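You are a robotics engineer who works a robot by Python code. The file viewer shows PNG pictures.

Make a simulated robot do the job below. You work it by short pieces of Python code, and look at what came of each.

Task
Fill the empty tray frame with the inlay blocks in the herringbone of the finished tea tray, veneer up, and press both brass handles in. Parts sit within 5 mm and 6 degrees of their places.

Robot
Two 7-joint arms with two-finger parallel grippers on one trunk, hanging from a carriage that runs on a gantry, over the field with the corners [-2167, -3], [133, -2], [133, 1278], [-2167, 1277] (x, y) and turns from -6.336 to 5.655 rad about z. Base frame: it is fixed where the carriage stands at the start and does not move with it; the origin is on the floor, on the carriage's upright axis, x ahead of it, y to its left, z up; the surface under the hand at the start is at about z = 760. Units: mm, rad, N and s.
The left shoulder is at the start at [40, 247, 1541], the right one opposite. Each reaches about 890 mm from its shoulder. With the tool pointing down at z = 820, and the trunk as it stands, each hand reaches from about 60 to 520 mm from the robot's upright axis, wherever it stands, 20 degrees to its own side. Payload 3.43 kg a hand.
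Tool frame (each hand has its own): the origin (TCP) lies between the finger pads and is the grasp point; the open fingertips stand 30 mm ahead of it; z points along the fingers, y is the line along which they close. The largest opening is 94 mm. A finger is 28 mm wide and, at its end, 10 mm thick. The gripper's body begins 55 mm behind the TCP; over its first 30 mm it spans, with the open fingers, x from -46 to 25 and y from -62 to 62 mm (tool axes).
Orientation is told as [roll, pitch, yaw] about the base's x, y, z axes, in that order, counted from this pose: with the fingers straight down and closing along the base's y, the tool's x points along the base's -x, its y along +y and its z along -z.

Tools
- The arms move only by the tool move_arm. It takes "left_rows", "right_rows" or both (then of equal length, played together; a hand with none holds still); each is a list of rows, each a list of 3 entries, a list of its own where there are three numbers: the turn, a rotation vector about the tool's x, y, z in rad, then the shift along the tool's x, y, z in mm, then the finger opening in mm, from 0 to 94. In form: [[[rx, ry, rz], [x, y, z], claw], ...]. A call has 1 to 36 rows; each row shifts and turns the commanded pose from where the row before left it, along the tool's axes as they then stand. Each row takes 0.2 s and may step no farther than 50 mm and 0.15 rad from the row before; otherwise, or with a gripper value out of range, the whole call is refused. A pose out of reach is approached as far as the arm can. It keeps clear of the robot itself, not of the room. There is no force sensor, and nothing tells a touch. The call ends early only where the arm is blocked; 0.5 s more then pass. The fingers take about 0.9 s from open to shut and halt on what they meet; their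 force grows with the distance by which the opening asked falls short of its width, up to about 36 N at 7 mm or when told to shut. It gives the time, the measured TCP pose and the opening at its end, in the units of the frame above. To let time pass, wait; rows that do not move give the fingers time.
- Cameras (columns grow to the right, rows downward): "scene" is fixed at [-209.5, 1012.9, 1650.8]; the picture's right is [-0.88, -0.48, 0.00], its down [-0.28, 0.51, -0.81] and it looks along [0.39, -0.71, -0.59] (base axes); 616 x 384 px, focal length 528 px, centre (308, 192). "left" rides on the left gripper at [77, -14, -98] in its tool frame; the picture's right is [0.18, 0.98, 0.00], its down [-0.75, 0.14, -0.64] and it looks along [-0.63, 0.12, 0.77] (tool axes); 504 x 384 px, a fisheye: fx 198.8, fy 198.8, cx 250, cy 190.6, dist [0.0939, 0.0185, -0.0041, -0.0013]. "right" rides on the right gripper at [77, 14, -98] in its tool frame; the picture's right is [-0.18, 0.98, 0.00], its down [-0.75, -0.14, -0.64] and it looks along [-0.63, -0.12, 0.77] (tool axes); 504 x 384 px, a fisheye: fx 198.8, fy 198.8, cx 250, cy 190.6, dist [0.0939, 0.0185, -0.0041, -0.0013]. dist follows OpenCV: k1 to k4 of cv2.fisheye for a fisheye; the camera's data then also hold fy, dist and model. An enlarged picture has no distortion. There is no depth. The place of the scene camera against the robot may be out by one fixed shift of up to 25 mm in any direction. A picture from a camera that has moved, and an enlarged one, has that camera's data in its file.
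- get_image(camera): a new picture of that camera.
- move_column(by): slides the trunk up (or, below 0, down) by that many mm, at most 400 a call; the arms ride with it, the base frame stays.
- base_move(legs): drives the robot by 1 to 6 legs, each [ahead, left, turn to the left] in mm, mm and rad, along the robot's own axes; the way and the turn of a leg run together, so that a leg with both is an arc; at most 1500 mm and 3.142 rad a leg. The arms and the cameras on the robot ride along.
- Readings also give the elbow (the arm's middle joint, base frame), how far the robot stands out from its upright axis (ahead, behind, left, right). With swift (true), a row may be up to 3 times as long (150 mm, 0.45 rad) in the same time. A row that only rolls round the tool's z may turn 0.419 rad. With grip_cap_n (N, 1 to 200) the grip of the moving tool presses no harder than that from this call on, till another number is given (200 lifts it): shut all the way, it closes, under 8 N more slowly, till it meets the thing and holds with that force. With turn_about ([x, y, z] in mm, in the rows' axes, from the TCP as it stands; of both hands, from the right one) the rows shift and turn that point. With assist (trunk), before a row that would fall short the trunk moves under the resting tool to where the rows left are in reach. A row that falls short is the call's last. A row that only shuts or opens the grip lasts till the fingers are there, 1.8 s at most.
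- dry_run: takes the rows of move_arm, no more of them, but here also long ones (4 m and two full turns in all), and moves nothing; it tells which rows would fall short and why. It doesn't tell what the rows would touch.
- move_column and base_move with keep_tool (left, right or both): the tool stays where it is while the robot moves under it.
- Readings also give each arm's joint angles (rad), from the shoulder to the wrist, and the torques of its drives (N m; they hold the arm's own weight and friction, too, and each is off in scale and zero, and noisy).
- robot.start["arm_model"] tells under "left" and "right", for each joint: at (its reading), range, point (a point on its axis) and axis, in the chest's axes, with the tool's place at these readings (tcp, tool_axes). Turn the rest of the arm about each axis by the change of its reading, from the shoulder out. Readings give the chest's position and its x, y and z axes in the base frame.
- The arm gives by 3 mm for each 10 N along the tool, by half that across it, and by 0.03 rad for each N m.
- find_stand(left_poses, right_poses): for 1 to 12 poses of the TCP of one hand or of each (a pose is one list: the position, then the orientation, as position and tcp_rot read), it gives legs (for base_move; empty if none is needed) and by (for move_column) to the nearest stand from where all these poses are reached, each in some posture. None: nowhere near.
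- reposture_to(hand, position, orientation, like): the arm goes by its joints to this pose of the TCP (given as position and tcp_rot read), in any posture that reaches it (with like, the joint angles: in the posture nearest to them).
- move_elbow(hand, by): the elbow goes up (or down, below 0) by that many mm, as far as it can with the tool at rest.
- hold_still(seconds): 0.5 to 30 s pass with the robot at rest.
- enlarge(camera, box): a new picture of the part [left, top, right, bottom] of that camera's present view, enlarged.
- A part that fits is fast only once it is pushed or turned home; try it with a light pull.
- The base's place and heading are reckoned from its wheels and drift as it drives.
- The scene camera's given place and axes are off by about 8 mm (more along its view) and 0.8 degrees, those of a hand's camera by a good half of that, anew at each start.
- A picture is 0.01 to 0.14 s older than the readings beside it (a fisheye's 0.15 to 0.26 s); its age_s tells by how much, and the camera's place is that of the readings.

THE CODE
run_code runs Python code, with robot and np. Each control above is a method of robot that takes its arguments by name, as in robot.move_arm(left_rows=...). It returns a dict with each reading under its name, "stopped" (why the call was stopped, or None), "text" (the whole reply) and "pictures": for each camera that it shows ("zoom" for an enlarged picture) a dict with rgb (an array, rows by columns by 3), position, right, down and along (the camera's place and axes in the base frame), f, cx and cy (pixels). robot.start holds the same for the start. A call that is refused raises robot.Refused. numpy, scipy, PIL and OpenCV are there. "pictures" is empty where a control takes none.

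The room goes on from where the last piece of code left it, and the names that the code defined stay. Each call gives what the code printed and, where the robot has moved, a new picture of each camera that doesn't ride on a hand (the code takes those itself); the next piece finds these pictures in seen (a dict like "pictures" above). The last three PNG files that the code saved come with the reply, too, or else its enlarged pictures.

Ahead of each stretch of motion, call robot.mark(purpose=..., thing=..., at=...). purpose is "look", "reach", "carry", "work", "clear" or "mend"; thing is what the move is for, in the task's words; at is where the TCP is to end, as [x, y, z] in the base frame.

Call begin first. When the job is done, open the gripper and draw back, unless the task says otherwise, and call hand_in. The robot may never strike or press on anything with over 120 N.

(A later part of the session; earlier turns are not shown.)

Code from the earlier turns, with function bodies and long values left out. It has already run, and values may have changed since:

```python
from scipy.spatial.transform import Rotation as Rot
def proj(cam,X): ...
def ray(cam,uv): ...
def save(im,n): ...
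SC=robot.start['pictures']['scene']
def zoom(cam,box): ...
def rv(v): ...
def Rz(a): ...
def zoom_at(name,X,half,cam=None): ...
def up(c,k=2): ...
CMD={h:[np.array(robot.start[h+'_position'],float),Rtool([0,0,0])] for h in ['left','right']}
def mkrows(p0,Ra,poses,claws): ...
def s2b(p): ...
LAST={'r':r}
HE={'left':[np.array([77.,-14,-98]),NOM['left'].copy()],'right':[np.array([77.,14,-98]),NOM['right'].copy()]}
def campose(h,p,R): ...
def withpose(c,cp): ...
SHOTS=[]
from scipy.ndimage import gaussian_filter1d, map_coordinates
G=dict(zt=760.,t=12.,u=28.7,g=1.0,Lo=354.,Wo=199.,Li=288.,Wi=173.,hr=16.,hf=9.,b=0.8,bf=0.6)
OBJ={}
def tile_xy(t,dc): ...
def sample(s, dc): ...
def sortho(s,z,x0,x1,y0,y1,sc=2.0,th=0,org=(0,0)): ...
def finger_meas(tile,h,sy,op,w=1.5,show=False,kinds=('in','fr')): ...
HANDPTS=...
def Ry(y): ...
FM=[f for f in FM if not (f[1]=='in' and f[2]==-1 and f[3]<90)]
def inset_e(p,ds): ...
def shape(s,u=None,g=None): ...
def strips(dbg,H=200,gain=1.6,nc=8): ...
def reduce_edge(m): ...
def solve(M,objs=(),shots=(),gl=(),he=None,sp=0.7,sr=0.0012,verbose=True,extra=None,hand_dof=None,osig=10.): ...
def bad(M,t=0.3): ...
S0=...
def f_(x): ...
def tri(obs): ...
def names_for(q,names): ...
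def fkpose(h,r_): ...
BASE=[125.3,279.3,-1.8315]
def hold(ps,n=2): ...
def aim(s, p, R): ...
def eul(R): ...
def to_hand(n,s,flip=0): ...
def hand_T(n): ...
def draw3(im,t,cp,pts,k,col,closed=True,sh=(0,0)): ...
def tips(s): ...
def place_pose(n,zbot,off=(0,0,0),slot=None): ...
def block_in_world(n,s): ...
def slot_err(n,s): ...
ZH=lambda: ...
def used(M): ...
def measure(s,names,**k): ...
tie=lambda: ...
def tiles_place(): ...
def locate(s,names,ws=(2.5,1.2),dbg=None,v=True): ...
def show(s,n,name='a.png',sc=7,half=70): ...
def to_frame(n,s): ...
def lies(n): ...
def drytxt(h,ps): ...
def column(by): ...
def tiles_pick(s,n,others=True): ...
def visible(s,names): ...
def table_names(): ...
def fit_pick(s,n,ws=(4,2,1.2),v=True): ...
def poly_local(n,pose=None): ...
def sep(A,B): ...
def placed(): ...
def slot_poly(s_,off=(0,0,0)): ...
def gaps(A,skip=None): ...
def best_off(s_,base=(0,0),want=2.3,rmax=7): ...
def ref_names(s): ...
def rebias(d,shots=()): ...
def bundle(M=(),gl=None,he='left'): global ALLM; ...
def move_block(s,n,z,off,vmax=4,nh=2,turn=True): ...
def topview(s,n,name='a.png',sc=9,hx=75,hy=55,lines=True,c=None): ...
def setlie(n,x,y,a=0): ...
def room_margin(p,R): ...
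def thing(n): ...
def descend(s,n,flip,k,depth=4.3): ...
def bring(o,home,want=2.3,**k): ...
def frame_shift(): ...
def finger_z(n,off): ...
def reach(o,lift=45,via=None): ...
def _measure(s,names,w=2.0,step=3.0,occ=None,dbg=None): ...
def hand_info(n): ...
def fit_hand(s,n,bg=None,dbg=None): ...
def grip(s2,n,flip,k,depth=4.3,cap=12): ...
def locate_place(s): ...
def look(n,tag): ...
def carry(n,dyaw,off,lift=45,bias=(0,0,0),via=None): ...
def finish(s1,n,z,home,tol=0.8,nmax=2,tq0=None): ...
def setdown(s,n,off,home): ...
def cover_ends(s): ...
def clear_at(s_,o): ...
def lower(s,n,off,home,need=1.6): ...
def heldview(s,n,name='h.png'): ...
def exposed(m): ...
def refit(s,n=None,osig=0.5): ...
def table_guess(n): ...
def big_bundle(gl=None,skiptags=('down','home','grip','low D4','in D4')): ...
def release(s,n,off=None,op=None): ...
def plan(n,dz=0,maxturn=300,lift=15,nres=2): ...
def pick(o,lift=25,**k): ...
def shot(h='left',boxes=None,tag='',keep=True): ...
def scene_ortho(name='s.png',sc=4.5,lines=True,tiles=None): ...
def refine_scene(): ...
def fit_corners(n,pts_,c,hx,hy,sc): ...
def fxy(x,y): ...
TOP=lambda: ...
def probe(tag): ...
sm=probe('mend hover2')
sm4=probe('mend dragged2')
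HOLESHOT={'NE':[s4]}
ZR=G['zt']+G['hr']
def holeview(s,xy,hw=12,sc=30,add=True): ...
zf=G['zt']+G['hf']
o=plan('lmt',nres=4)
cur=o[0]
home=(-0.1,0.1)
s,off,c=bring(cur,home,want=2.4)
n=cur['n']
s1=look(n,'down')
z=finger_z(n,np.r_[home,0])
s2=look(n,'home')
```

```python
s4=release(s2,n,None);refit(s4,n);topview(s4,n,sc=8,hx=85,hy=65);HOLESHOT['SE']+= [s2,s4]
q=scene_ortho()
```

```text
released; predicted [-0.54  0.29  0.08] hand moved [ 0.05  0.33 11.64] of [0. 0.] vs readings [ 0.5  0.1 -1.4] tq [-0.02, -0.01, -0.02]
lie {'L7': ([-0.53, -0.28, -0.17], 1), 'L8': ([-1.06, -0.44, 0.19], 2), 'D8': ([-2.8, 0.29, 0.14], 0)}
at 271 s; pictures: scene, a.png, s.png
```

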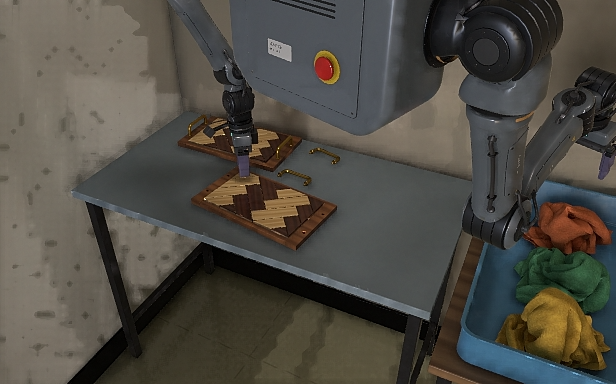

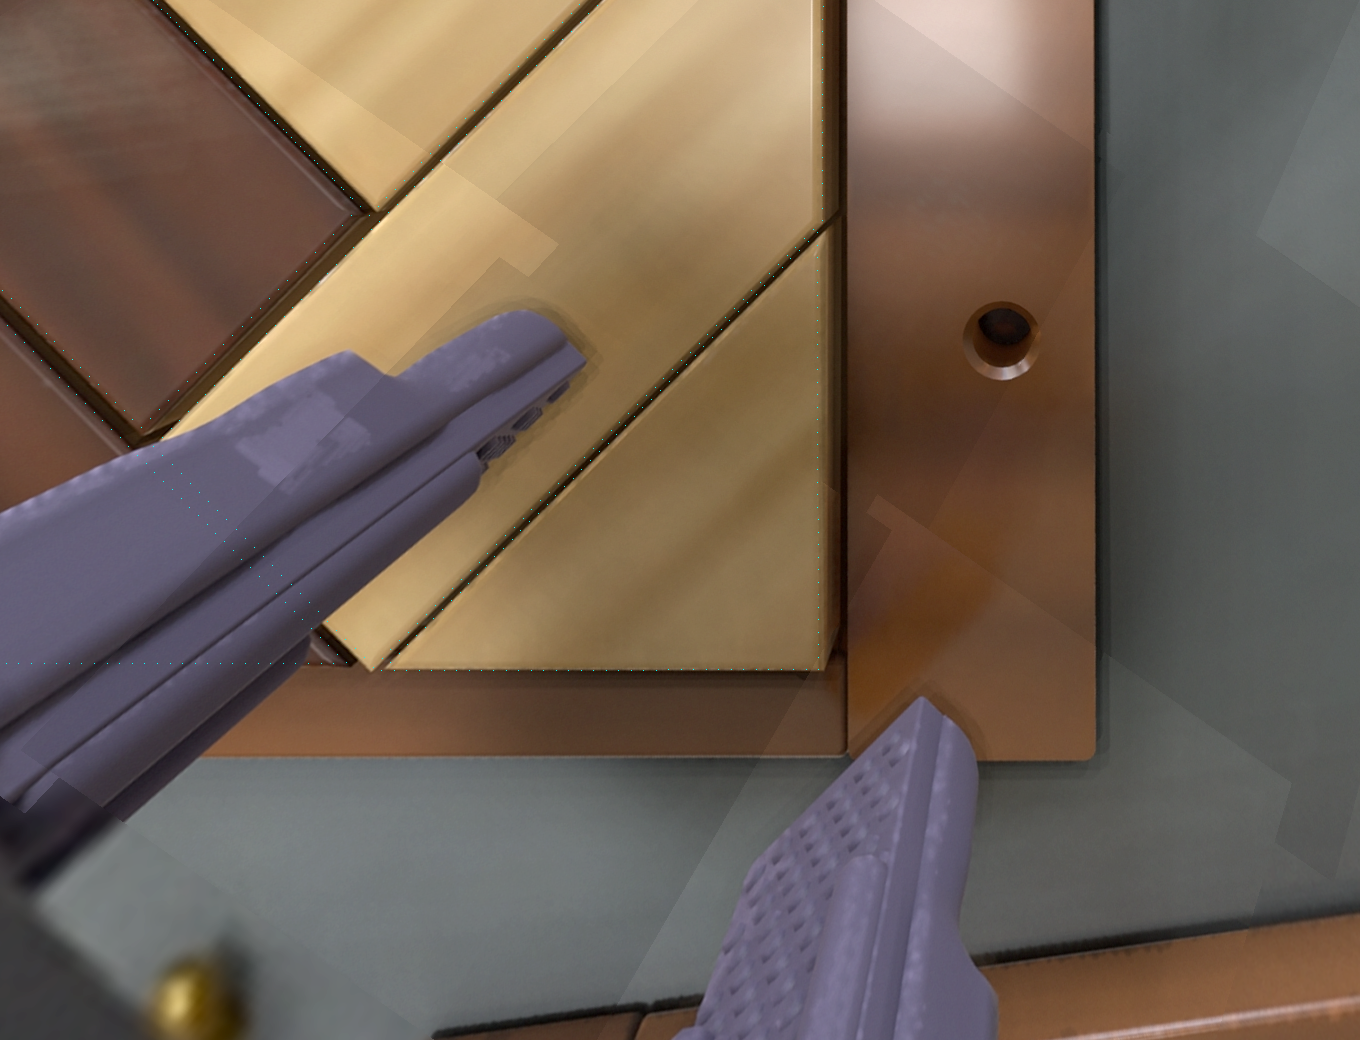

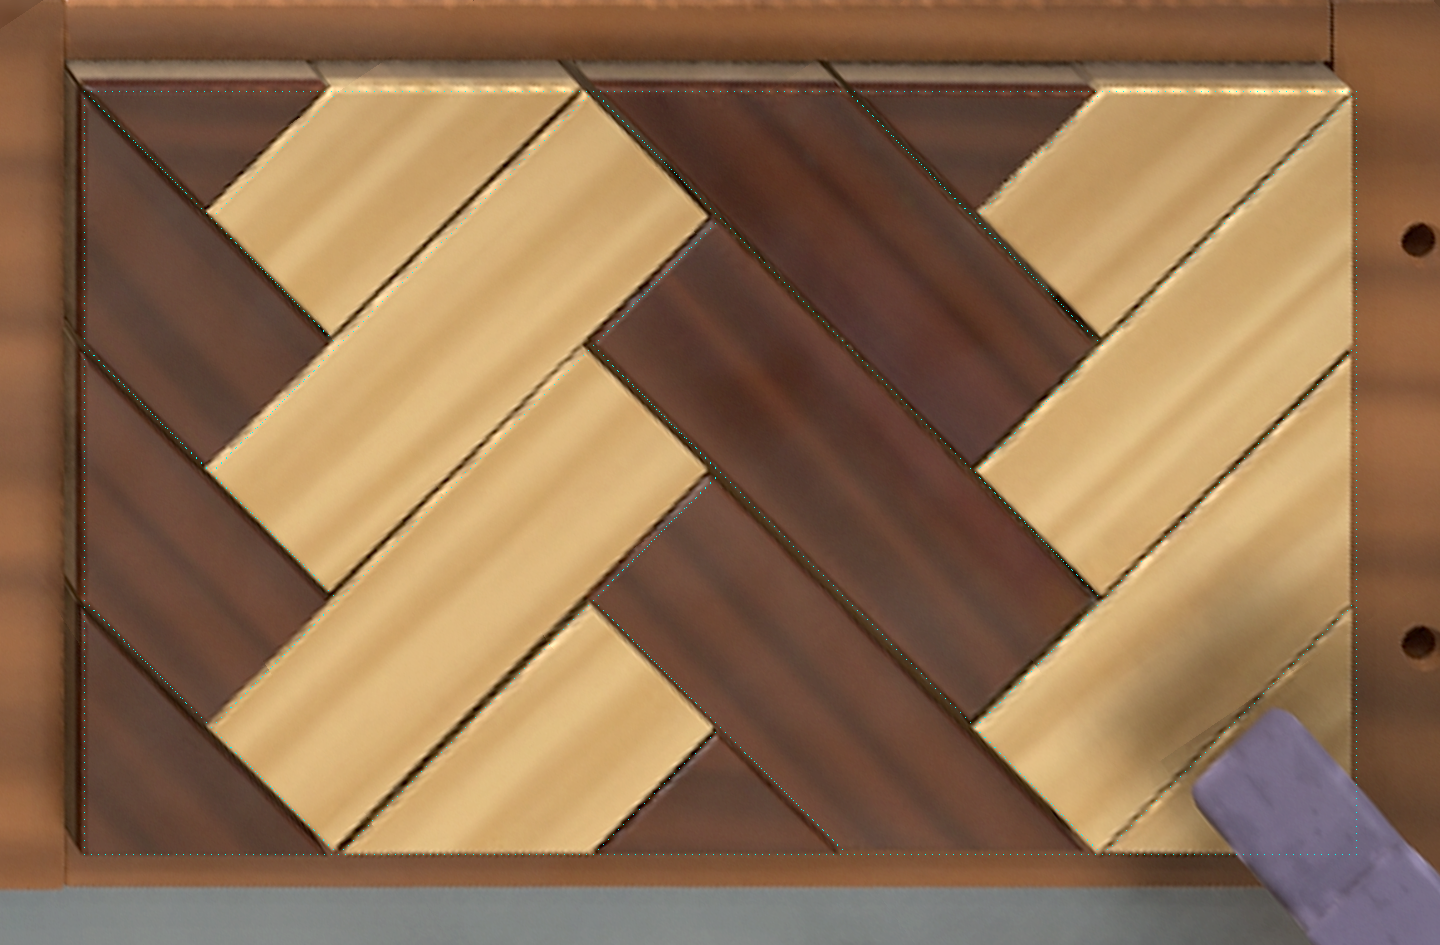

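```python
SCc=withpose(SC,(S0['p'],S0['R']))
zs=[zoom_at('scene',X,22,SCc) for X in ([422,-100,766],[403,-246,766],[517,-180,800],[840,-205,800])]
HZ=zs
save(np.vstack([np.hstack([up(z_,1.2) for z_ in zs[:2]]),np.hstack([up(z_,1.2) for z_ in zs[2:]])]),'a.png')
save(up(s4['raw'],2),'b.png')
m=robot.start['arm_model']
for h in m: 
    print(h,{k:v for k,v in m[h].items() if k!='joints'} if isinstance(m[h],dict) else m[h])
print(m['right'])
```

```text
left {'at': [0.27873, -0.06161, 0.1501, 1.54374, -0.39794, -1.83085, 0.25796], 'range': [[-1.15192, 2.96706], [-0.40143, 2.56563], [-2.56563, 2.56563], [0.03491, 2.51327], [-1.46608, 1.46608], [-2.00713, 2.00713], [-3.00197, 3.00197]], 'point': [[40.0, 173.2, 0.0], [40.0, 246.2, 0.0], [67.9, 239.9, -97.5], [162.8, 230.0, -316.9], [442.4, 269.7, -280.0], [515.4, 250.4, -259.9], [515.4, 250.4, -314.9]], 'axis': [[0.0, -1.0, 0.0], [0.9614, 0.0, 0.2751], [-0.2746, 0.0616, 0.9596], [0.127, -0.9869, 0.0997], [-0.2486, 0.0656, 0.9664], [-0.255, -0.9669, 0.0], [0.0, 0.0, 1.0]], 'slides': [False, False, False, False, False, False, False], 'tcp': [515.4, 250.4, -449.9], 'tool_axes': [[-1.0, -0.0001, 0.0], [-0.0001, 1.0, 0.0], [0.0, 0.0, -1.0]]}
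right {'at': [0.59568, -0.07051, -0.10647, 0.98175, 0.14032, -1.58127, -0.01292], 'range': [[-1.15192, 2.96706], [-0.40143, 2.56563], [-2.56563, 2.56563], [0.03491, 2.51327], [-1.46608, 1.46608], [-2.00713, 2.00713], [-3.00197, 3.00197]], 'point': [[40.0, -173.2, 0.0], [40.0, -246.2, 0.0], [96.9, -239.0, -83.9], [255.2, -219.0, -262.1], [536.3, -183.0, -290.5], [614.4, -184.0, -289.7], [614.4, -184.0, -344.7]], 'axis': [[0.0, -1.0, 0.0], [-0.8278, 0.0, -0.561], [0.5596, 0.0704, -0.8258], [0.1272, -0.9919, 0.0016], [0.0104, -0.0003, -0.9999], [-0.0128, -0.9999, 0.0002], [0.0, -0.0002, -1.0]], 'slides': [False, False, False, False, False, False, False], 'tcp': [614.4, -184.1, -479.7], 'tool_axes': [[-1.0, -0.0001, 0.0], [-0.0001, 1.0, -0.0002], [0.0, -0.0002, -1.0]]}
{'at': [0.59568, -0.07051, -0.10647, 0.98175, 0.14032, -1.58127, -0.01292], 'range': [[-1.15192, 2.96706], [-0.40143, 2.56563], [-2.56563, 2.56563], [0.03491, 2.51327], [-1.46608, 1.46608], [-2.00713, 2.00713], [-3.00197, 3.00197]], 'point': [[40.0, -173.2, 0.0], [40.0, -246.2, 0.0], [96.9, -239.0, -83.9], [255.2, -219.0, -262.1], [536.3, -183.0, -290.5], [614.4, -184.0, -289.7], [614.4, -184.0, -344.7]], 'axis': [[0.0, -1.0, 0.0], [-0.8278, 0.0, -0.561], [0.5596, 0.0704, -0.8258], [0.1272, -0.9919, 0.0016], [0.0104, -0.0003, -0.9999], [-0.0128, -0.9999, 0.0002], [0.0, -0.0002, -1.0]], 'slides': [False, False, False, False, False, False, False], 'tcp': [614.4, -184.1, -479.7], 'tool_axes': [[-1.0, -0.0001, 0.0], [-0.0001, 1.0, -0.0002], [0.0, -0.0002, -1.0]]}
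at 271 s; pictures: a.png, b.png
```

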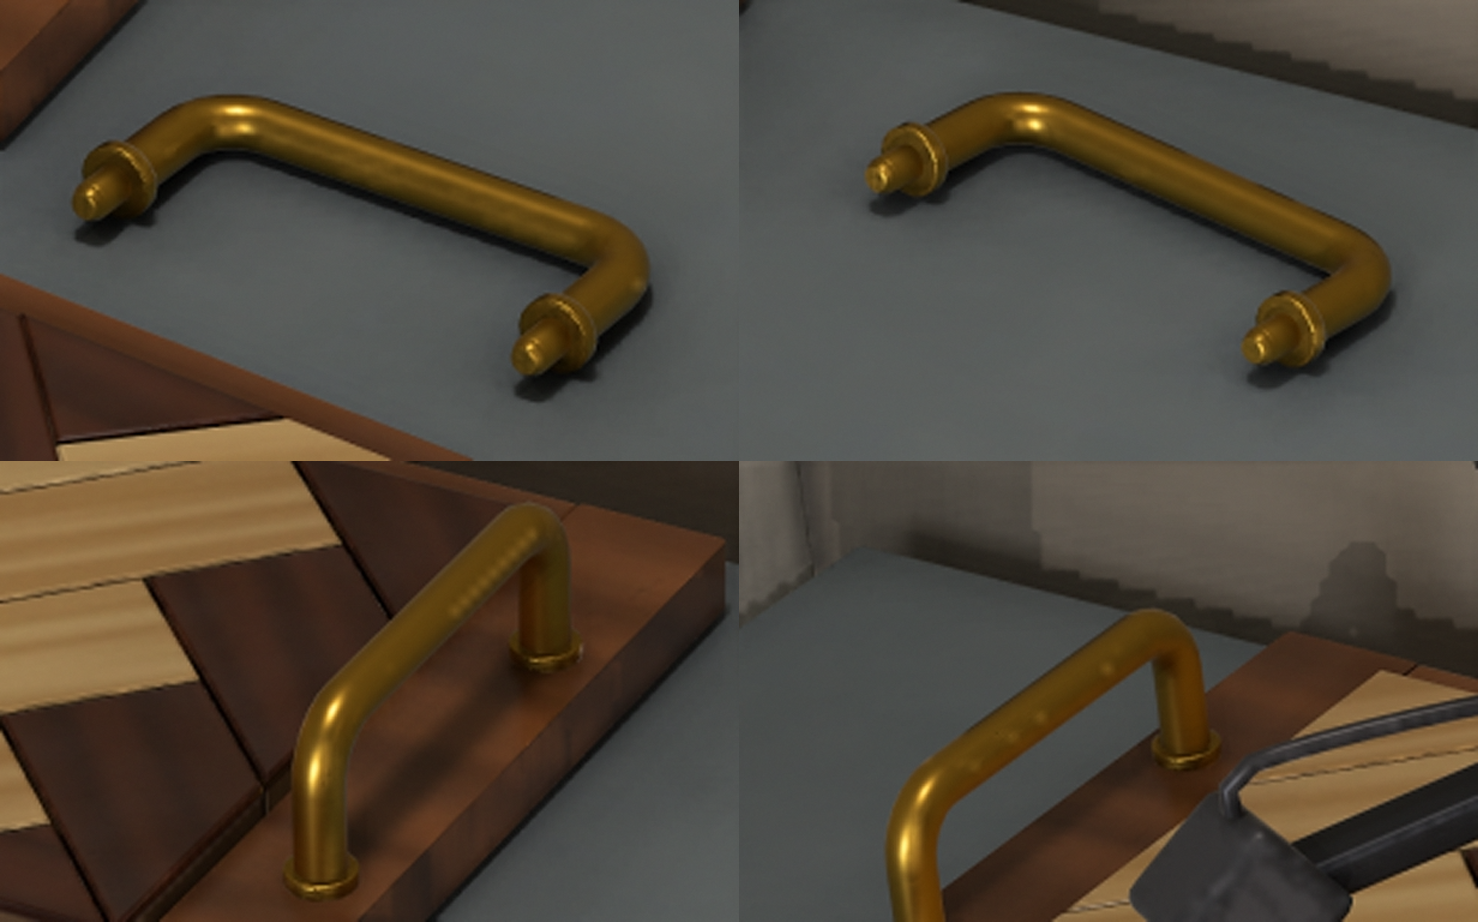

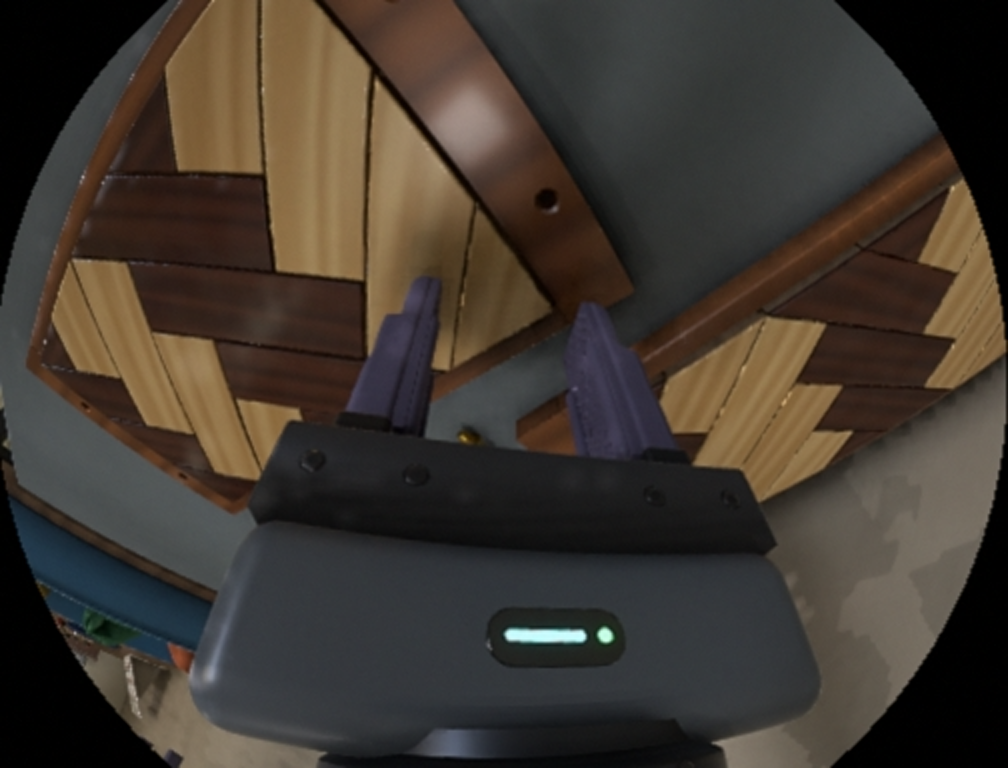

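```python
print(S0.keys(),HE,HANDPTS)
q=dict(S0);q['raw']=robot.get_image(camera='scene')['pictures']['scene'];q['tiles']=HZ;QH=q
ims=[sortho(q,G['zt']+6.3,355,485,-140,-55,6),sortho(q,G['zt']+6.3,335,465,-290,-205,6)]
print([ (i,s_['tag']) for i,s_ in enumerate(SHOTS)][-70:])
ims2=[sortho(sm,G['zt']+6.3,355,485,-140,-55,6),sortho(sm4,G['zt']+6.3,355,485,-140,-55,6)]
save(np.vstack([np.hstack(ims),np.hstack(ims2)]),'a.png')
```

```text
dict_keys(['h', 'raw', 'tiles', 'p0', 'R0', 'p', 'R', 'tag', 'sp', 'sr']) {'left': [array([  79.06459061,  -17.58868674, -102.66099077]), array([[ 0.17691275, -0.75630764, -0.62984175],
       [ 0.9842074 ,  0.13195162,  0.11800237],
       [-0.00613746, -0.64077103,  0.76770751]])], 'right': [array([ 77.,  14., -98.]), array([[-1.83868609e-01, -7.52892546e-01, -6.31937614e-01],
       [ 9.82950827e-01, -1.40782172e-01, -1.18271095e-01],
       [ 7.98757865e-05, -6.42909942e-01,  7.65941773e-01]])], 'scene': [array([0., 0., 0.]), array([[1., 0., 0.],
       [0., 1., 0.],
       [0., 0., 1.]])]} [[ -48.  -64.  -55.]
 [ -48.  -64. -130.]
 [ -48.   64.  -55.]
 [ -48.   64. -130.]
 [  27.  -64.  -55.]
 [  27.  -64. -130.]
 [  27.   64.  -55.]
 [  27.   64. -130.]
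 [ 100.  -40.  -75.]
 [ 100.  -40. -130.]
 [ 100.   40.  -75.]
 [ 100.   40. -130.]
 [ -14.  -57.   30.]
 [ -14.   57.   30.]
 [  14.  -57.   30.]
 [  14.   57.   30.]
 [ -55.  -55. -220.]
 [ -55.   55. -220.]
 [  55.  -55. -220.]
 [  55.   55. -220.]]
[(65, 'at t3'), (66, 'grip t3'), (67, 'hover D9'), (68, 'down D9'), (69, 'home D9'), (70, 'rel D9'), (71, 'hover dlt_f'), (72, 'at dlt_f'), (73, 'grip dlt_f'), (74, 'hover D8'), (75, 'down D8'), (76, 'home D8'), (77, 'rel D8'), (78, 'hover dr'), (79, 'at dr'), (80, 'grip dr'), (81, 'hover D7'), (82, 'down D7'), (83, 'home D7'), (84, 'home D7'), (85, 'rel D7'), (86, 'after D7'), (87, 'hover dlt_n'), (88, 'at dlt_n'), (89, 'grip dlt_n'), (90, 'hover D5'), (91, 'down D5'), (92, 'home D5'), (93, 'rel D5'), (94, 'mend hover'), (95, 'mend hover2'), (96, 'mend down'), (97, 'mend dragged'), (98, 'mend dragged2'), (99, 'hover t2'), (100, 'at t2'), (101, 'grip t2'), (102, 'hover D6'), (103, 'down D6'), (104, 'home D6'), (105, 'rel D6'), (106, 'hover st_f'), (107, 'at st_f'), (108, 'grip st_f'), (109, 'hover L5'), (110, 'down L5'), (111, 'home L5'), (112, 'rel L5'), (113, 'hover llt_n'), (114, 'at llt_n'), (115, 'grip llt_n'), (116, 'hover L6'), (117, 'down L6'), (118, 'home L6'), (119, 'rel L6'), (120, 'hover llt_f'), (121, 'at llt_f'), (122, 'grip llt_f'), (123, 'hover L7'), (124, 'down L7'), (125, 'home L7'), (126, 'home L7'), (127, 'rel L7'), (128, 'hover lmt'), (129, 'at lmt'), (130, 'grip lmt'), (131, 'hover L8'), (132, 'down L8'), (133, 'home L8'), (134, 'rel L8')]
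at 271 s; pictures: a.png
```

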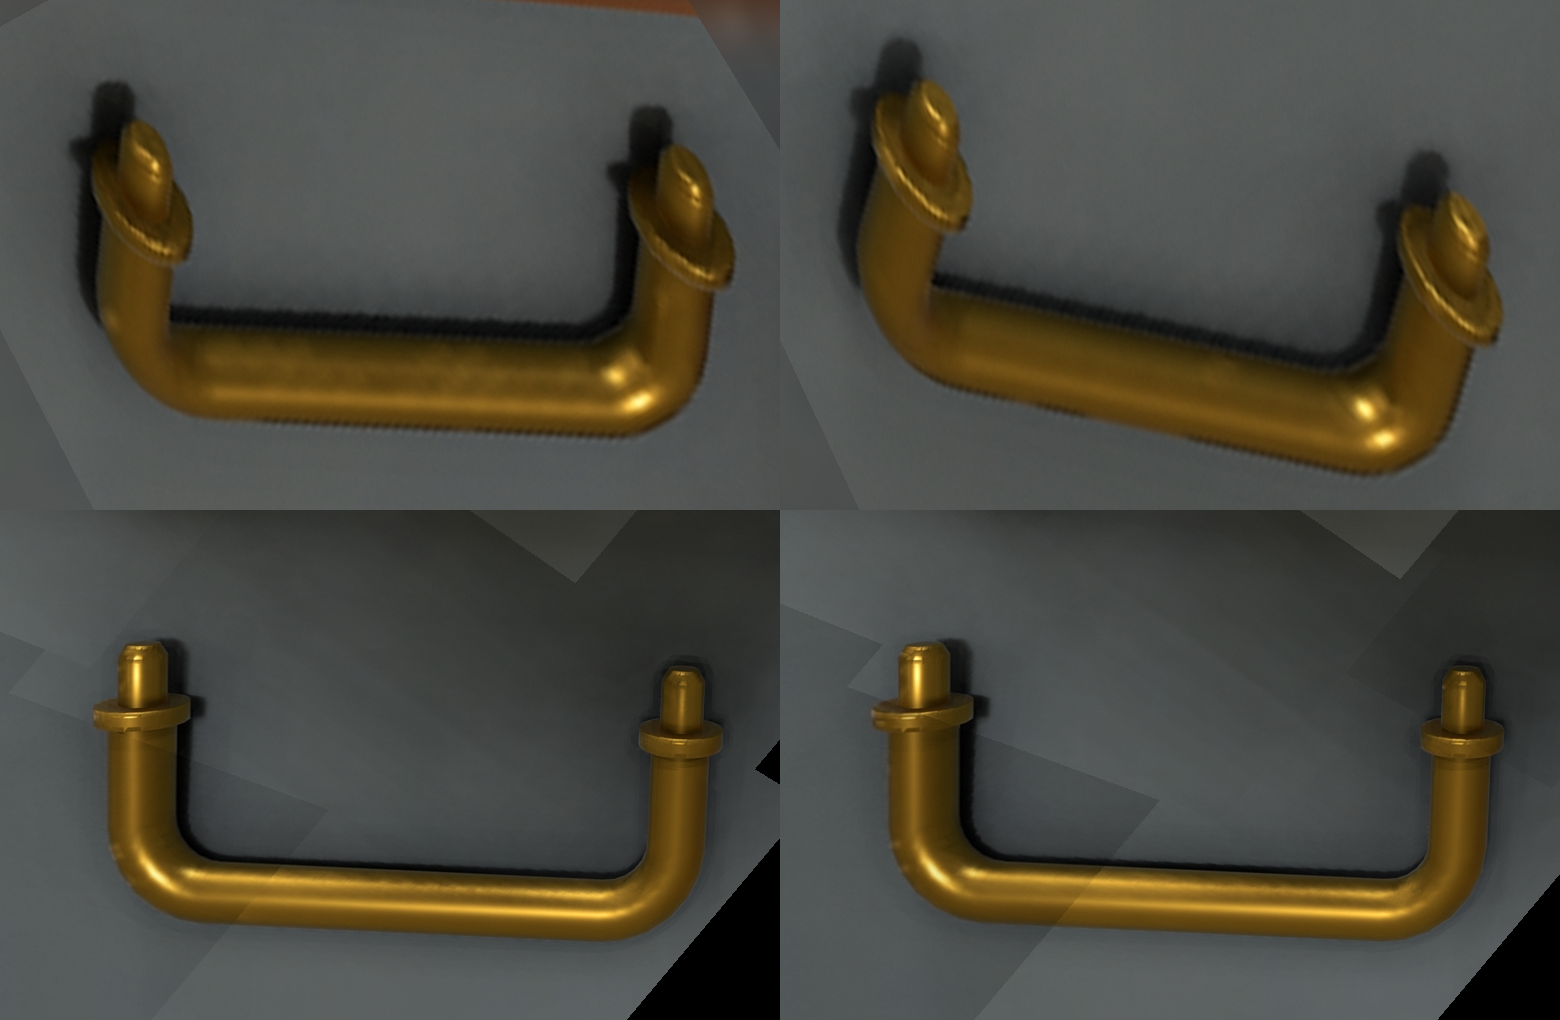

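```python
from scipy.optimize import least_squares
HS=dict(a=45.,H=30.,Rb=12.,r=4.8,rc=6.9,tc=2.5,rp=3.5,Lp=10.,Lt=1.8,rt=2.4)
def hsdf(P,S=None):
    S=S or HS;x=np.abs(P[...,0]);y=P[...,1];z=P[...,2]
    qx=x-(S['a']-S['Rb']);qz=S['Rb']-z
    d2=np.hypot(np.maximum(qx,0),np.maximum(qz,0))+np.minimum(np.maximum(qx,qz),0)-S['Rb']
    tube=np.maximum(np.hypot(d2,y)-S['r'],z-S['H']+0.5);rho=np.hypot(x-S['a'],y)
    e1=rho-S['rc']+0.4;e2=np.abs(z-(S['H']-S['tc']/2))-S['tc']/2+0.4
    col=np.hypot(np.maximum(e1,0),np.maximum(e2,0))+np.minimum(np.maximum(e1,e2),0)-0.4
    zt_=S['H']+S['Lp'];k=(S['rp']-S['rt'])/S['Lt']
    peg=np.maximum.reduce([rho-S['rp'],(rho-S['rt']+k*(z-zt_))/np.hypot(1,k),z-zt_,S['H']-1-z])
    return np.minimum.reduce([tube,col,peg])
def raymin(C,d,dep,S=None,span=9,n=49):
    t=dep[:,None]+np.linspace(-span,span,n);v=hsdf(C+t[...,None]*d[:,None],S);j=v.argmin(1);t0=t[np.arange(len(t)),j]
    t=t0[:,None]+np.linspace(-1,1,15)*2*span/(n-1);return hsdf(C+t[...,None]*d[:,None],S).min(1)
def hcontour(C,step=1.5,S=None):
    S=S or HS;a,H,Rb=S['a'],S['H'],S['Rb'];cs=[];out=[]
    for x in np.arange(-(a-Rb),a-Rb,step): cs.append(([x,0,0],[1,0,0],S['r'],0))
    for sx in(-1,1):
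        for th in np.arange(0,np.pi/2,step/Rb): cs.append(([sx*(a-Rb+Rb*np.sin(th)),0,Rb-Rb*np.cos(th)],[sx*np.cos(th),0,np.sin(th)],S['r'],1))
        for z in np.arange(Rb,H-S['tc'],step): cs.append(([sx*a,0,z],[0,0,1],S['r'],2))
        for z in np.arange(H+0.5,H+S['Lp']-S['Lt'],step*0.6): cs.append(([sx*a,0,z],[0,0,1],S['rp'],4))
        cs.append(([sx*a,0,H-S['tc']/2],[0,0,1],S['rc'],3))
    for c,t,r,k in cs:
        c=np.array(c,float);t=np.array(t,float);v=C-c;vp=v-(v@t)*t;D=np.linalg.norm(vp)
        if D<r*1.5: continue
        vp/=D;b=np.cross(t,vp)
        for sg in(-1,1):
            nn=vp*r/D+sg*b*np.sqrt(1-(r/D)**2);out.append(np.r_[c+r*nn,nn,k])
    for sx in(-1,1):
        for z,r,k,sz in((H-S['tc']+.1,S['rc']-.1,3,-1),(H-.1,S['rc']-.1,3,1),(H+S['Lp'],S['rt'],5,1),(H+S['Lp']-S['Lt'],S['rp'],5,1)):
            for th in np.arange(0,2*np.pi,step*0.6/r):
                e=np.array([np.cos(th),np.sin(th),0]);X=np.array([sx*a,0,z])+r*e;nn=np.cross([-e[1],e[0],0],X-C);nn/=np.linalg.norm(nn)
                if nn@(e+[0,0,sz])<0: nn=-nn
                out.append(np.r_[X,nn,k])
    o=np.array(out);d=o[:,:3]-C;dep=np.linalg.norm(d,axis=1);d/=dep[:,None]
    ok=raymin(C,d,dep,S,span=110,n=330)>-0.12
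    d2=o[:,:3]+1.2*o[:,3:6]-C;d2/=np.linalg.norm(d2,axis=1,keepdims=True);ok&=raymin(C,d2,dep,S,span=110,n=330)>0.8
    return o[ok]
def yellow(col): return (np.minimum(col[...,0],1.45*col[...,1])-1.15*col[...,2])/(col.sum(-1)/3+25)
def hmeasure(s,T,w=2.0,step=1.5,cam=None,minc=0.25):
    Cw,Rc=cam or campose(s['h'],s['p'],s['R']);t,Rh=T;C=Rh.T@(Cw-t);o=hcontour(C,step);ss=np.linspace(-w,w,61)
    P=o[:,None,:3]+ss[None,:,None]*o[:,None,3:6];dc=((P@Rh.T+t)-Cw)@Rc;col,res=sample(s,dc);f=yellow(col)
    pxmm=res/(2*w);sig=np.clip(0.9/np.median(pxmm[res>0]),0.08,0.5)/(ss[1]-ss[0]) if (res>0).any() else 1
    g=-gaussian_filter1d(f,sig,axis=1,order=1,mode='nearest');j=g.argmax(1);i=np.arange(len(j));k=int(np.ceil(2.5*sig))
    fin=f[i,np.clip(j-k,0,60)];fout=f[i,np.clip(j+k,0,60)];ok=(res>0)&(j>1)&(j<59)&(fin-fout>minc)&(fin>0.45)
    jj=np.clip(j,1,59);den=g[i,jj-1]-2*g[i,jj]+g[i,jj+1];sj=ss[jj]+(ss[1]-ss[0])*np.where(den<0,0.5*(g[i,jj-1]-g[i,jj+1])/np.minimum(den,-1e-9),0)
    X=(o[:,:3]+sj[:,None]*o[:,3:6])@Rh.T+t;d=X-Cw;dep=np.linalg.norm(d,axis=1)
    return dict(s=s,dc=(d/dep[:,None])[ok]@Rc,dep=dep[ok],k=o[ok,6],sj=sj[ok],n=int((res>0).sum()),cam=cam)
def hres(m,T,S=None):
    s=m['s'];Cw,Rc=m['cam'] or campose(s['h'],s['p'],s['R']);t,Rh=T
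    return raymin(Rh.T@(Cw-t),m['dc']@Rc.T@Rh,m['dep'],S)
def flatT(x,y,a,S=None):
    S=S or HS;tl=np.arcsin((S['rc']-S['r'])/(S['H']-S['tc']));X=np.array([np.cos(a),np.sin(a),0]);Z=np.array([-np.sin(a)*np.cos(tl),np.cos(a)*np.cos(tl),np.sin(tl)])
    return np.array([x,y,G['zt']+S['r']]),np.c_[X,np.cross(Z,X),Z]
def hdraw(s,T,ti,k=1.5,cam=None,m=None,gain=1.3):
    Cw,Rc=cam or campose(s['h'],s['p'],s['R']);t,Rh=T;o=hcontour(Rh.T@(Cw-t),0.8);tl=s['tiles'][ti];im=np.clip(up(tl,k)*gain,0,255).astype(np.uint8)
    for pts_,c_ in [(((o[:,:3]@Rh.T+t)-Cw)@Rc,(0,255,255))]+([(m['dc'],(255,0,255))] if m else []):
        for u,v in (tile_xy(tl,pts_)+0.5)*k-0.5:
            if 0<=u<im.shape[1]-2 and 0<=v<im.shape[0]-2: im[int(u):int(u)+2,int(v):int(v)+2]=c_
    return im
x1=np.array([422.5,-119.8,-0.045]);keys=list(HS)
for w in (2.5,1.2,0.8):
    Ms=[hmeasure(s_,flatT(*x1),w) for s_ in (sm,sm4)]
    def F(v):
        S=dict(zip(keys,v[3:]));return np.concatenate([hres(m,flatT(*v[:3],S),S) for m in Ms]+[0.05*(v[3:]-[HS[k] for k in keys])])
    r_=least_squares(F,np.r_[x1,[HS[k] for k in keys]],loss='soft_l1',f_scale=0.1,diff_step=None,x_scale=np.r_[1,1,0.02,np.ones(10)]);x1=r_.x[:3];HS.update(zip(keys,r_.x[3:]))
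    print(x1.round(3),{k:round(v,2) for k,v in HS.items()},np.median(np.abs(r_.fun)).round(3),len(r_.fun))
x2=np.array([399,-267,-0.2]);x1s=x1.copy()
for xx in (x1s,x2):
  for w in (3,1.5,1.2):
    m=hmeasure(QH,flatT(*xx),w);r_=least_squares(lambda v:np.r_[hres(m,flatT(*v[:3]))-v[3]],np.r_[xx,0],loss='soft_l1',f_scale=0.15,x_scale=[1,1,.02,1]);xx[:]=r_.x[:3]
  print(r_.x.round(3),np.median(np.abs(r_.fun)).round(3),len(r_.fun))
save(np.hstack([hdraw(QH,flatT(*x1s),0,1.2),hdraw(QH,flatT(*x2),1,1.2)]),'a.png')
```

```text
[ 4.22377e+02 -1.20868e+02 -4.60000e-02] {'a': np.float64(44.81), 'H': np.float64(31.82), 'Rb': np.float64(12.25), 'r': np.float64(4.67), 'rc': np.float64(6.67), 'tc': np.float64(2.95), 'rp': np.float64(3.38), 'Lp': np.float64(9.41), 'Lt': np.float64(1.5), 'rt': np.float64(2.76)} 0.071 562
[ 4.22363e+02 -1.20865e+02 -4.70000e-02] {'a': np.float64(44.8), 'H': np.float64(31.98), 'Rb': np.float64(12.26), 'r': np.float64(4.67), 'rc': np.float64(6.63), 'tc': np.float64(3.2), 'rp': np.float64(3.41), 'Lp': np.float64(9.22), 'Lt': np.float64(1.59), 'rt': np.float64(2.77)} 0.064 530
[ 4.22351e+02 -1.20865e+02 -4.70000e-02] {'a': np.float64(44.82), 'H': np.float64(32.0), 'Rb': np.float64(12.28), 'r': np.float64(4.67), 'rc': np.float64(6.61), 'tc': np.float64(3.24), 'rp': np.float64(3.4), 'Lp': np.float64(9.21), 'Lt': np.float64(1.67), 'rt': np.float64(2.74)} 0.062 518
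[ 4.22052e+02 -1.20628e+02 -4.30000e-02  3.00000e-03] 0.073 240
[ 3.96021e+02 -2.70676e+02 -2.10000e-01  5.70000e-02] 0.066 256
at 271 s; pictures: a.png
```

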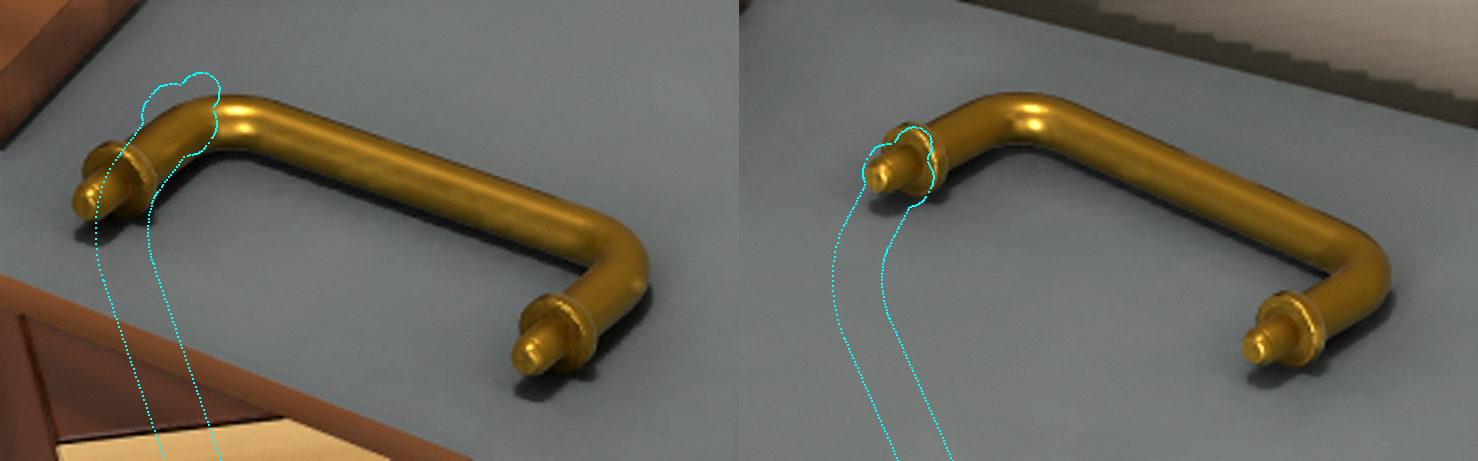

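```python
def hdraw(s,T,ti,k=1.5,cam=None,m=None,gain=1.3):
    Cw,Rc=cam or campose(s['h'],s['p'],s['R']);t,Rh=T;o=hcontour(Rh.T@(Cw-t),0.8);tl=s['tiles'][ti];im=np.clip(up(tl,k)*float(gain),0,255).astype(np.uint8)
    for pts_,c_ in [(((o[:,:3]@Rh.T+t)-Cw)@Rc,(0,255,255))]+([(m['dc'],(255,0,255))] if m else []):
        for u,v in (tile_xy(tl,pts_)+0.5)*k-0.5:
            if 0<=u<im.shape[1]-2 and 0<=v<im.shape[0]-2: im[int(v):int(v)+2,int(u):int(u)+2]=c_
    return im
H1=x1.copy();H2=x2+(x1-x1s)*[1,1,0]
save(np.hstack([hdraw(QH,flatT(*x1s),0,1.2),hdraw(QH,flatT(*x2),1,1.2)]),'a.png')
r=LAST['r'];print({k:v for k,v in r.items() if k not in('pictures','text')})
rr=robot.get_image(camera='right')['pictures']['right'];save(up(rr,2),'b.png')
# housing corners in the left picture
cam=withpose(s4['raw'],HE['left'])
for uv in [(290,422),(743,470),(250,497),(777,543),(192,675),(820,690)]:
    d=ray(cam,np.array(uv)/2) if True else None
    print(uv,d)
```

```text
{'stopped': None, 't': 270.7, 'left_position': [550.1, -25.4, 826.9], 'left_tcp_rot': [-0.002, -0.002, -2.446], 'left_gripper_width': 51.7, 'left_joint angles': [0.497, 1.443, -1.637, 1.785, -0.454, -0.304, 1.112], 'left_joint torques': [3.87, 15.95, 7.42, 0.18, -0.02, -0.01, -0.02], 'left_elbow': [665.8, 60.4, 1342.1], 'right_position': [-280.7, -148.0, 1024.8], 'right_tcp_rot': [-0.002, -0.312, -1.93], 'right_gripper_width': 86.5, 'right_joint angles': [0.15, 0.054, 0.007, 1.866, 0.169, -1.705, -0.072], 'right_joint torques': [14.27, 3.05, -1.46, 10.28, -0.17, 0.47, 0.08], 'right_elbow': [-160.1, 233.2, 1078.3], "left joints allow a turn about the tool's z of": [4.014, -1.92], 'trunk travel left (down, up)': [-559.0, 222.0], 'robot x, y, heading': [126.2, 279.0, -1.829], 'stands out': [545.0, 94.0, 643.0, 342.0], 'chest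 position': [125.3, 280.8, 1409.6], 'chest axes': [[-0.2577, -0.9662, 0.0], [0.9662, -0.2577, 0.0], [0.0, 0.0, 1.0]]}
(290, 422) [-0.70440247 -0.36852661  0.60663441]
(743, 470) [-0.56513261  0.6638219   0.48986286]
(250, 497) [-0.79085523 -0.42283057  0.44245036]
(777, 543) [-0.61372175  0.71765746  0.32910998]
(192, 675) [-0.89187493 -0.44673426  0.07062309]
(820, 690) [-0.67238174  0.7396346   0.0290424 ]
at 271 s; pictures: a.png, b.png
```

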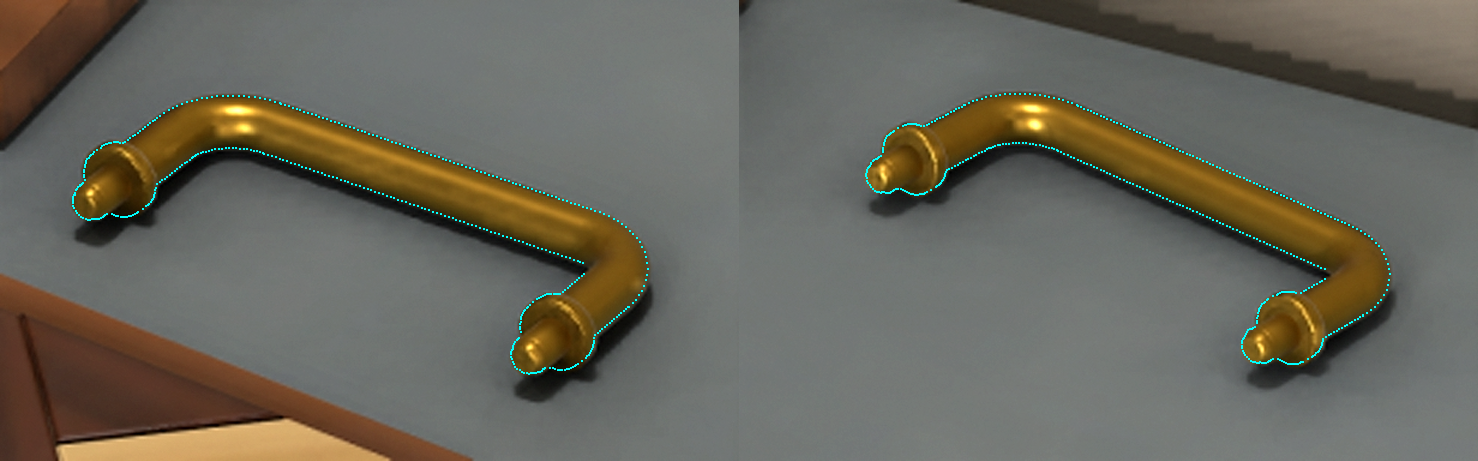

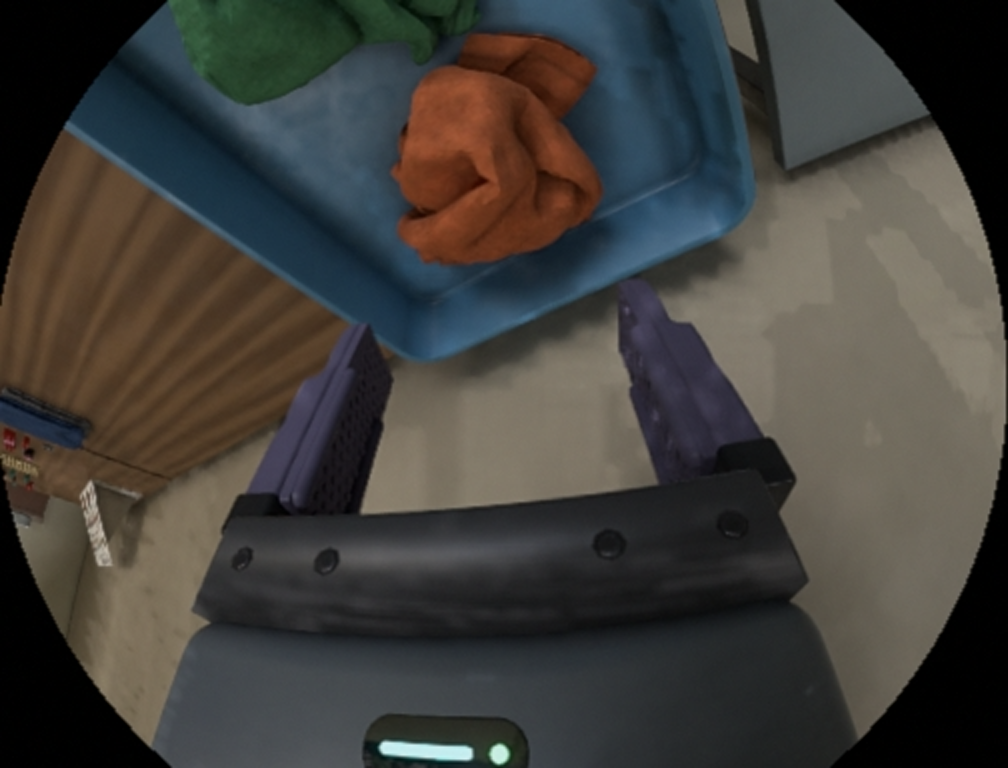

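```python
def rightpick(xh,xg=-20.5,zt_=32.3):
    t,Rh=flatT(*xh);p=t+Rh@[xg,0,0];return np.r_[p[:2],G['zt']+zt_],Ry(xh[2]+np.pi)
def inv(T): return -T[1].T@T[0],T[1].T
def mul(A,B): return A[0]+A[1]@B[0],A[1]@B[1]
def upT(p,a):   # upright handle, bar direction a (handle +x), pegs down
    X=np.array([np.cos(a),np.sin(a),0]);Z=np.array([0,0,-1.]);return np.array(p,float),np.c_[X,np.cross(Z,X),Z]
LG=(np.array([14.,0,-20]),np.eye(3))      # left TCP in the handle's frame
def holeT(sx,dz=0): return upT(np.r_[fxy(162*sx,0)[:2],ZR+HS['H']+dz],OBJ['frame']['pose'][2]+np.pi/2)
def dry2(L,R_,cl=(40,40)):
    n=max(len(L),len(R_));L=L+[L[-1]]*(n-len(L));R_=R_+[R_[-1]]*(n-len(R_))
    return robot.dry_run(left_rows=mkrows(*CMD['left'],L,[cl[0]]*n),right_rows=mkrows(*CMD['right'],R_,[cl[1]]*n))['text']
def eqv(T,hd1,B1=None):
    B=np.r_[BASE[0],BASE[1],0];Q=Rz(BASE[2]-hd1);return B+Q@(T[0]-(B if B1 is None else np.r_[B1,0])),Q@T[1]
def lerpT(A,B,n):
    w=Rot.from_matrix(A[1].T@B[1]).as_rotvec();return [(A[0]+(B[0]-A[0])*t,A[1]@rv(w*t)) for t in np.arange(1,n+1)/n]
def dz_(T,d): return T[0]+[0,0,d],T[1]
for hd1,hp,ha in [(-0.63,(430,-70,890),45),(-0.63,(440,-40,890),70),(-0.8,(430,-70,890),45)]:
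  for xh,sx in ((H1,1),(H2,-1)):
    E=lambda T:eqv(T,hd1)
    P=rightpick(xh);inh=mul(inv(P),flatT(*xh));HT=upT(hp,np.radians(ha));RP=mul(HT,inv(inh));LP=mul(HT,LG)
    L0=(CMD['left'][0]+[0,0,130],CMD['left'][1]);Rp=E(dz_(rightpick(H1),160))
    L=[L0]*4+[eqv(L0,BASE[2]+(hd1-BASE[2])*t) for t in(.25,.5,.75,1)]
    R_=lerpT(CMD['right'],Rp,4)+[Rp]*4
    R_+=[E(dz_(P,40)),E(P),E(dz_(P,30))]+lerpT(E(dz_(P,30)),E(RP),6);L+=[L[-1]]*(len(R_)-len(L))
    L+=[E(dz_(LP,50)),E(dz_(LP,20)),E(LP)];R_+=[R_[-1]]*3
    Rb=(RP[0]-60*RP[1][:,2],RP[1]);L+=[L[-1]];R_+=[E(Rb)];F_=mul(holeT(sx),LG);L+=lerpT(E(LP),E(dz_(F_,30)),3)+[E(F_)]
    print(hd1,hp,ha,sx,len(L),dry2(L,R_,(30,10))[:420])
```

```text
-0.63 (430, -70, 890) 45 1 25 every row is in reach
-0.63 (430, -70, 890) 45 -1 25 left hand would fall short: row 24, 25 (row 24: the arm would meet the other arm; short by 64.0 mm and 0.209 rad; another posture of the arm reaches the last pose; with assist the robot looks for a place from which the rows are in reach)
-0.63 (440, -40, 890) 70 1 25 every row is in reach
-0.63 (440, -40, 890) 70 -1 25 every row is in reach
-0.8 (430, -70, 890) 45 1 25 every row is in reach
-0.8 (430, -70, 890) 45 -1 25 left hand would fall short: row 24, 25 (row 24: the arm would meet the other arm; short by 61.0 mm and 0.192 rad; another posture of the arm reaches the last pose; with assist the robot looks for a place from which the rows are in reach)
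at 271 s; pictures: scene
```

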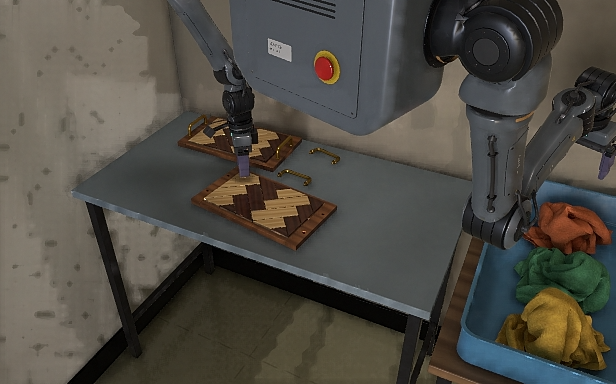

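```python
def finger_tiles(h,op,raw=None):
    raw=raw or robot.get_image(camera=h)['pictures'][h];cam=withpose(raw,HE[h]);out=[]
    for sy in(-1,1):
        uv=proj(cam,np.array([[x,sy*(op/2+y),30] for x in(-14,14) for y in(0,8)],float));c=(uv.min(0)+uv.max(0))/2;hh=max((uv.max(0)-uv.min(0)).max()/2+10,24)
        out.append((sy,op,zoom(h,[c[0]-hh,c[1]-hh,c[0]+hh,c[1]+hh])))
    return out
FR=finger_tiles('right',86.5)
ims=[]
for sy,op,t in FR:
    o_,im=finger_meas(t,'right',sy,op,w=5,show=True);ims.append(im)
save(np.hstack(ims),'a.png'); print(len(FM),[(m[1],m[2],m[3]) for m in FM])
```

```text
in -1 86.5 [-1.33  3.5 ] 1.5
fr -1 86.5 [-0.67 -0.67] 2.5
in 1 86.5 [-0.5 -0.5] 0.0
fr 1 86.5 [-4.33 -4.33] 0.0
7 [('in', -1, 94.0), ('fr', -1, 94.0), ('in', 1, 94.0), ('fr', 1, 94.0), ('fr', -1, 56.1), ('in', 1, 56.1), ('fr', 1, 56.1)]
at 271 s; pictures: a.png
```

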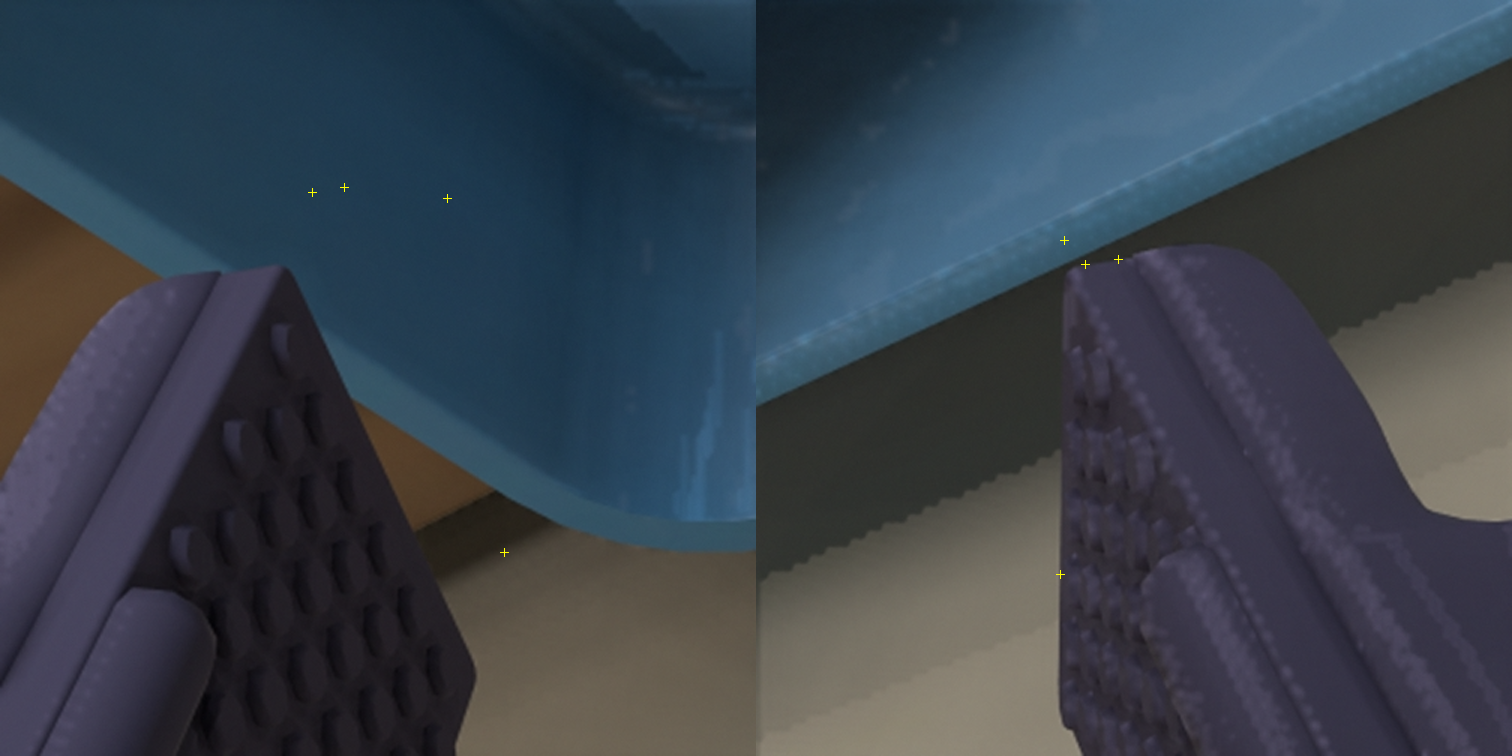

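```python
HE0R=[HE['right'][0].copy(),HE['right'][1].copy()]
obs=[(FR[0],1,(286,265)),(FR[0],-1,(477,680)),(FR[1],1,(310,265)),(FR[1],-1,(304,728))]
def F(v):
    C=HE0R[0]+v[:3];Rc=HE0R[1]@rv(v[3:]);e=[]
    for (sy,op,t),sx,uv in obs:
        X=np.array([sx*G['fx'],sy*(op/2+G['fb']),30]);e.append(((tile_xy(t,(X-C)@Rc)+0.5)*1.5-0.5-uv)/4)
    return np.r_[np.concatenate(e),v[3:]/0.008]
r_=least_squares(F,np.zeros(6));print(r_.x.round(4),r_.fun.round(1))
HE['right']=[HE0R[0]+r_.x[:3],HE0R[1]@rv(r_.x[3:])]
ims=[];FMR=[]
for sy,op,t in FR:
    o_,im=finger_meas(t,'right',sy,op,w=1.2,show=True);ims.append(im);FMR+=o_
save(np.hstack(ims),'a.png')
```

```text
[-8.5210e-01  2.6353e+00  9.4850e+00  3.6000e-03 -5.6000e-03 -1.0200e-02] [-0.8 -1.1  0.6  1.5  0.2  2.2  0.  -2.7  0.5 -0.7 -1.3]
in -1 86.5 [0.25 0.15] 0.01
fr -1 86.5 [-0.16 -0.16] 0.0
in 1 86.5 [0.16 0.16] 0.0
fr 1 86.5 [0.28 0.28] 0.0
at 271 s; pictures: a.png
```

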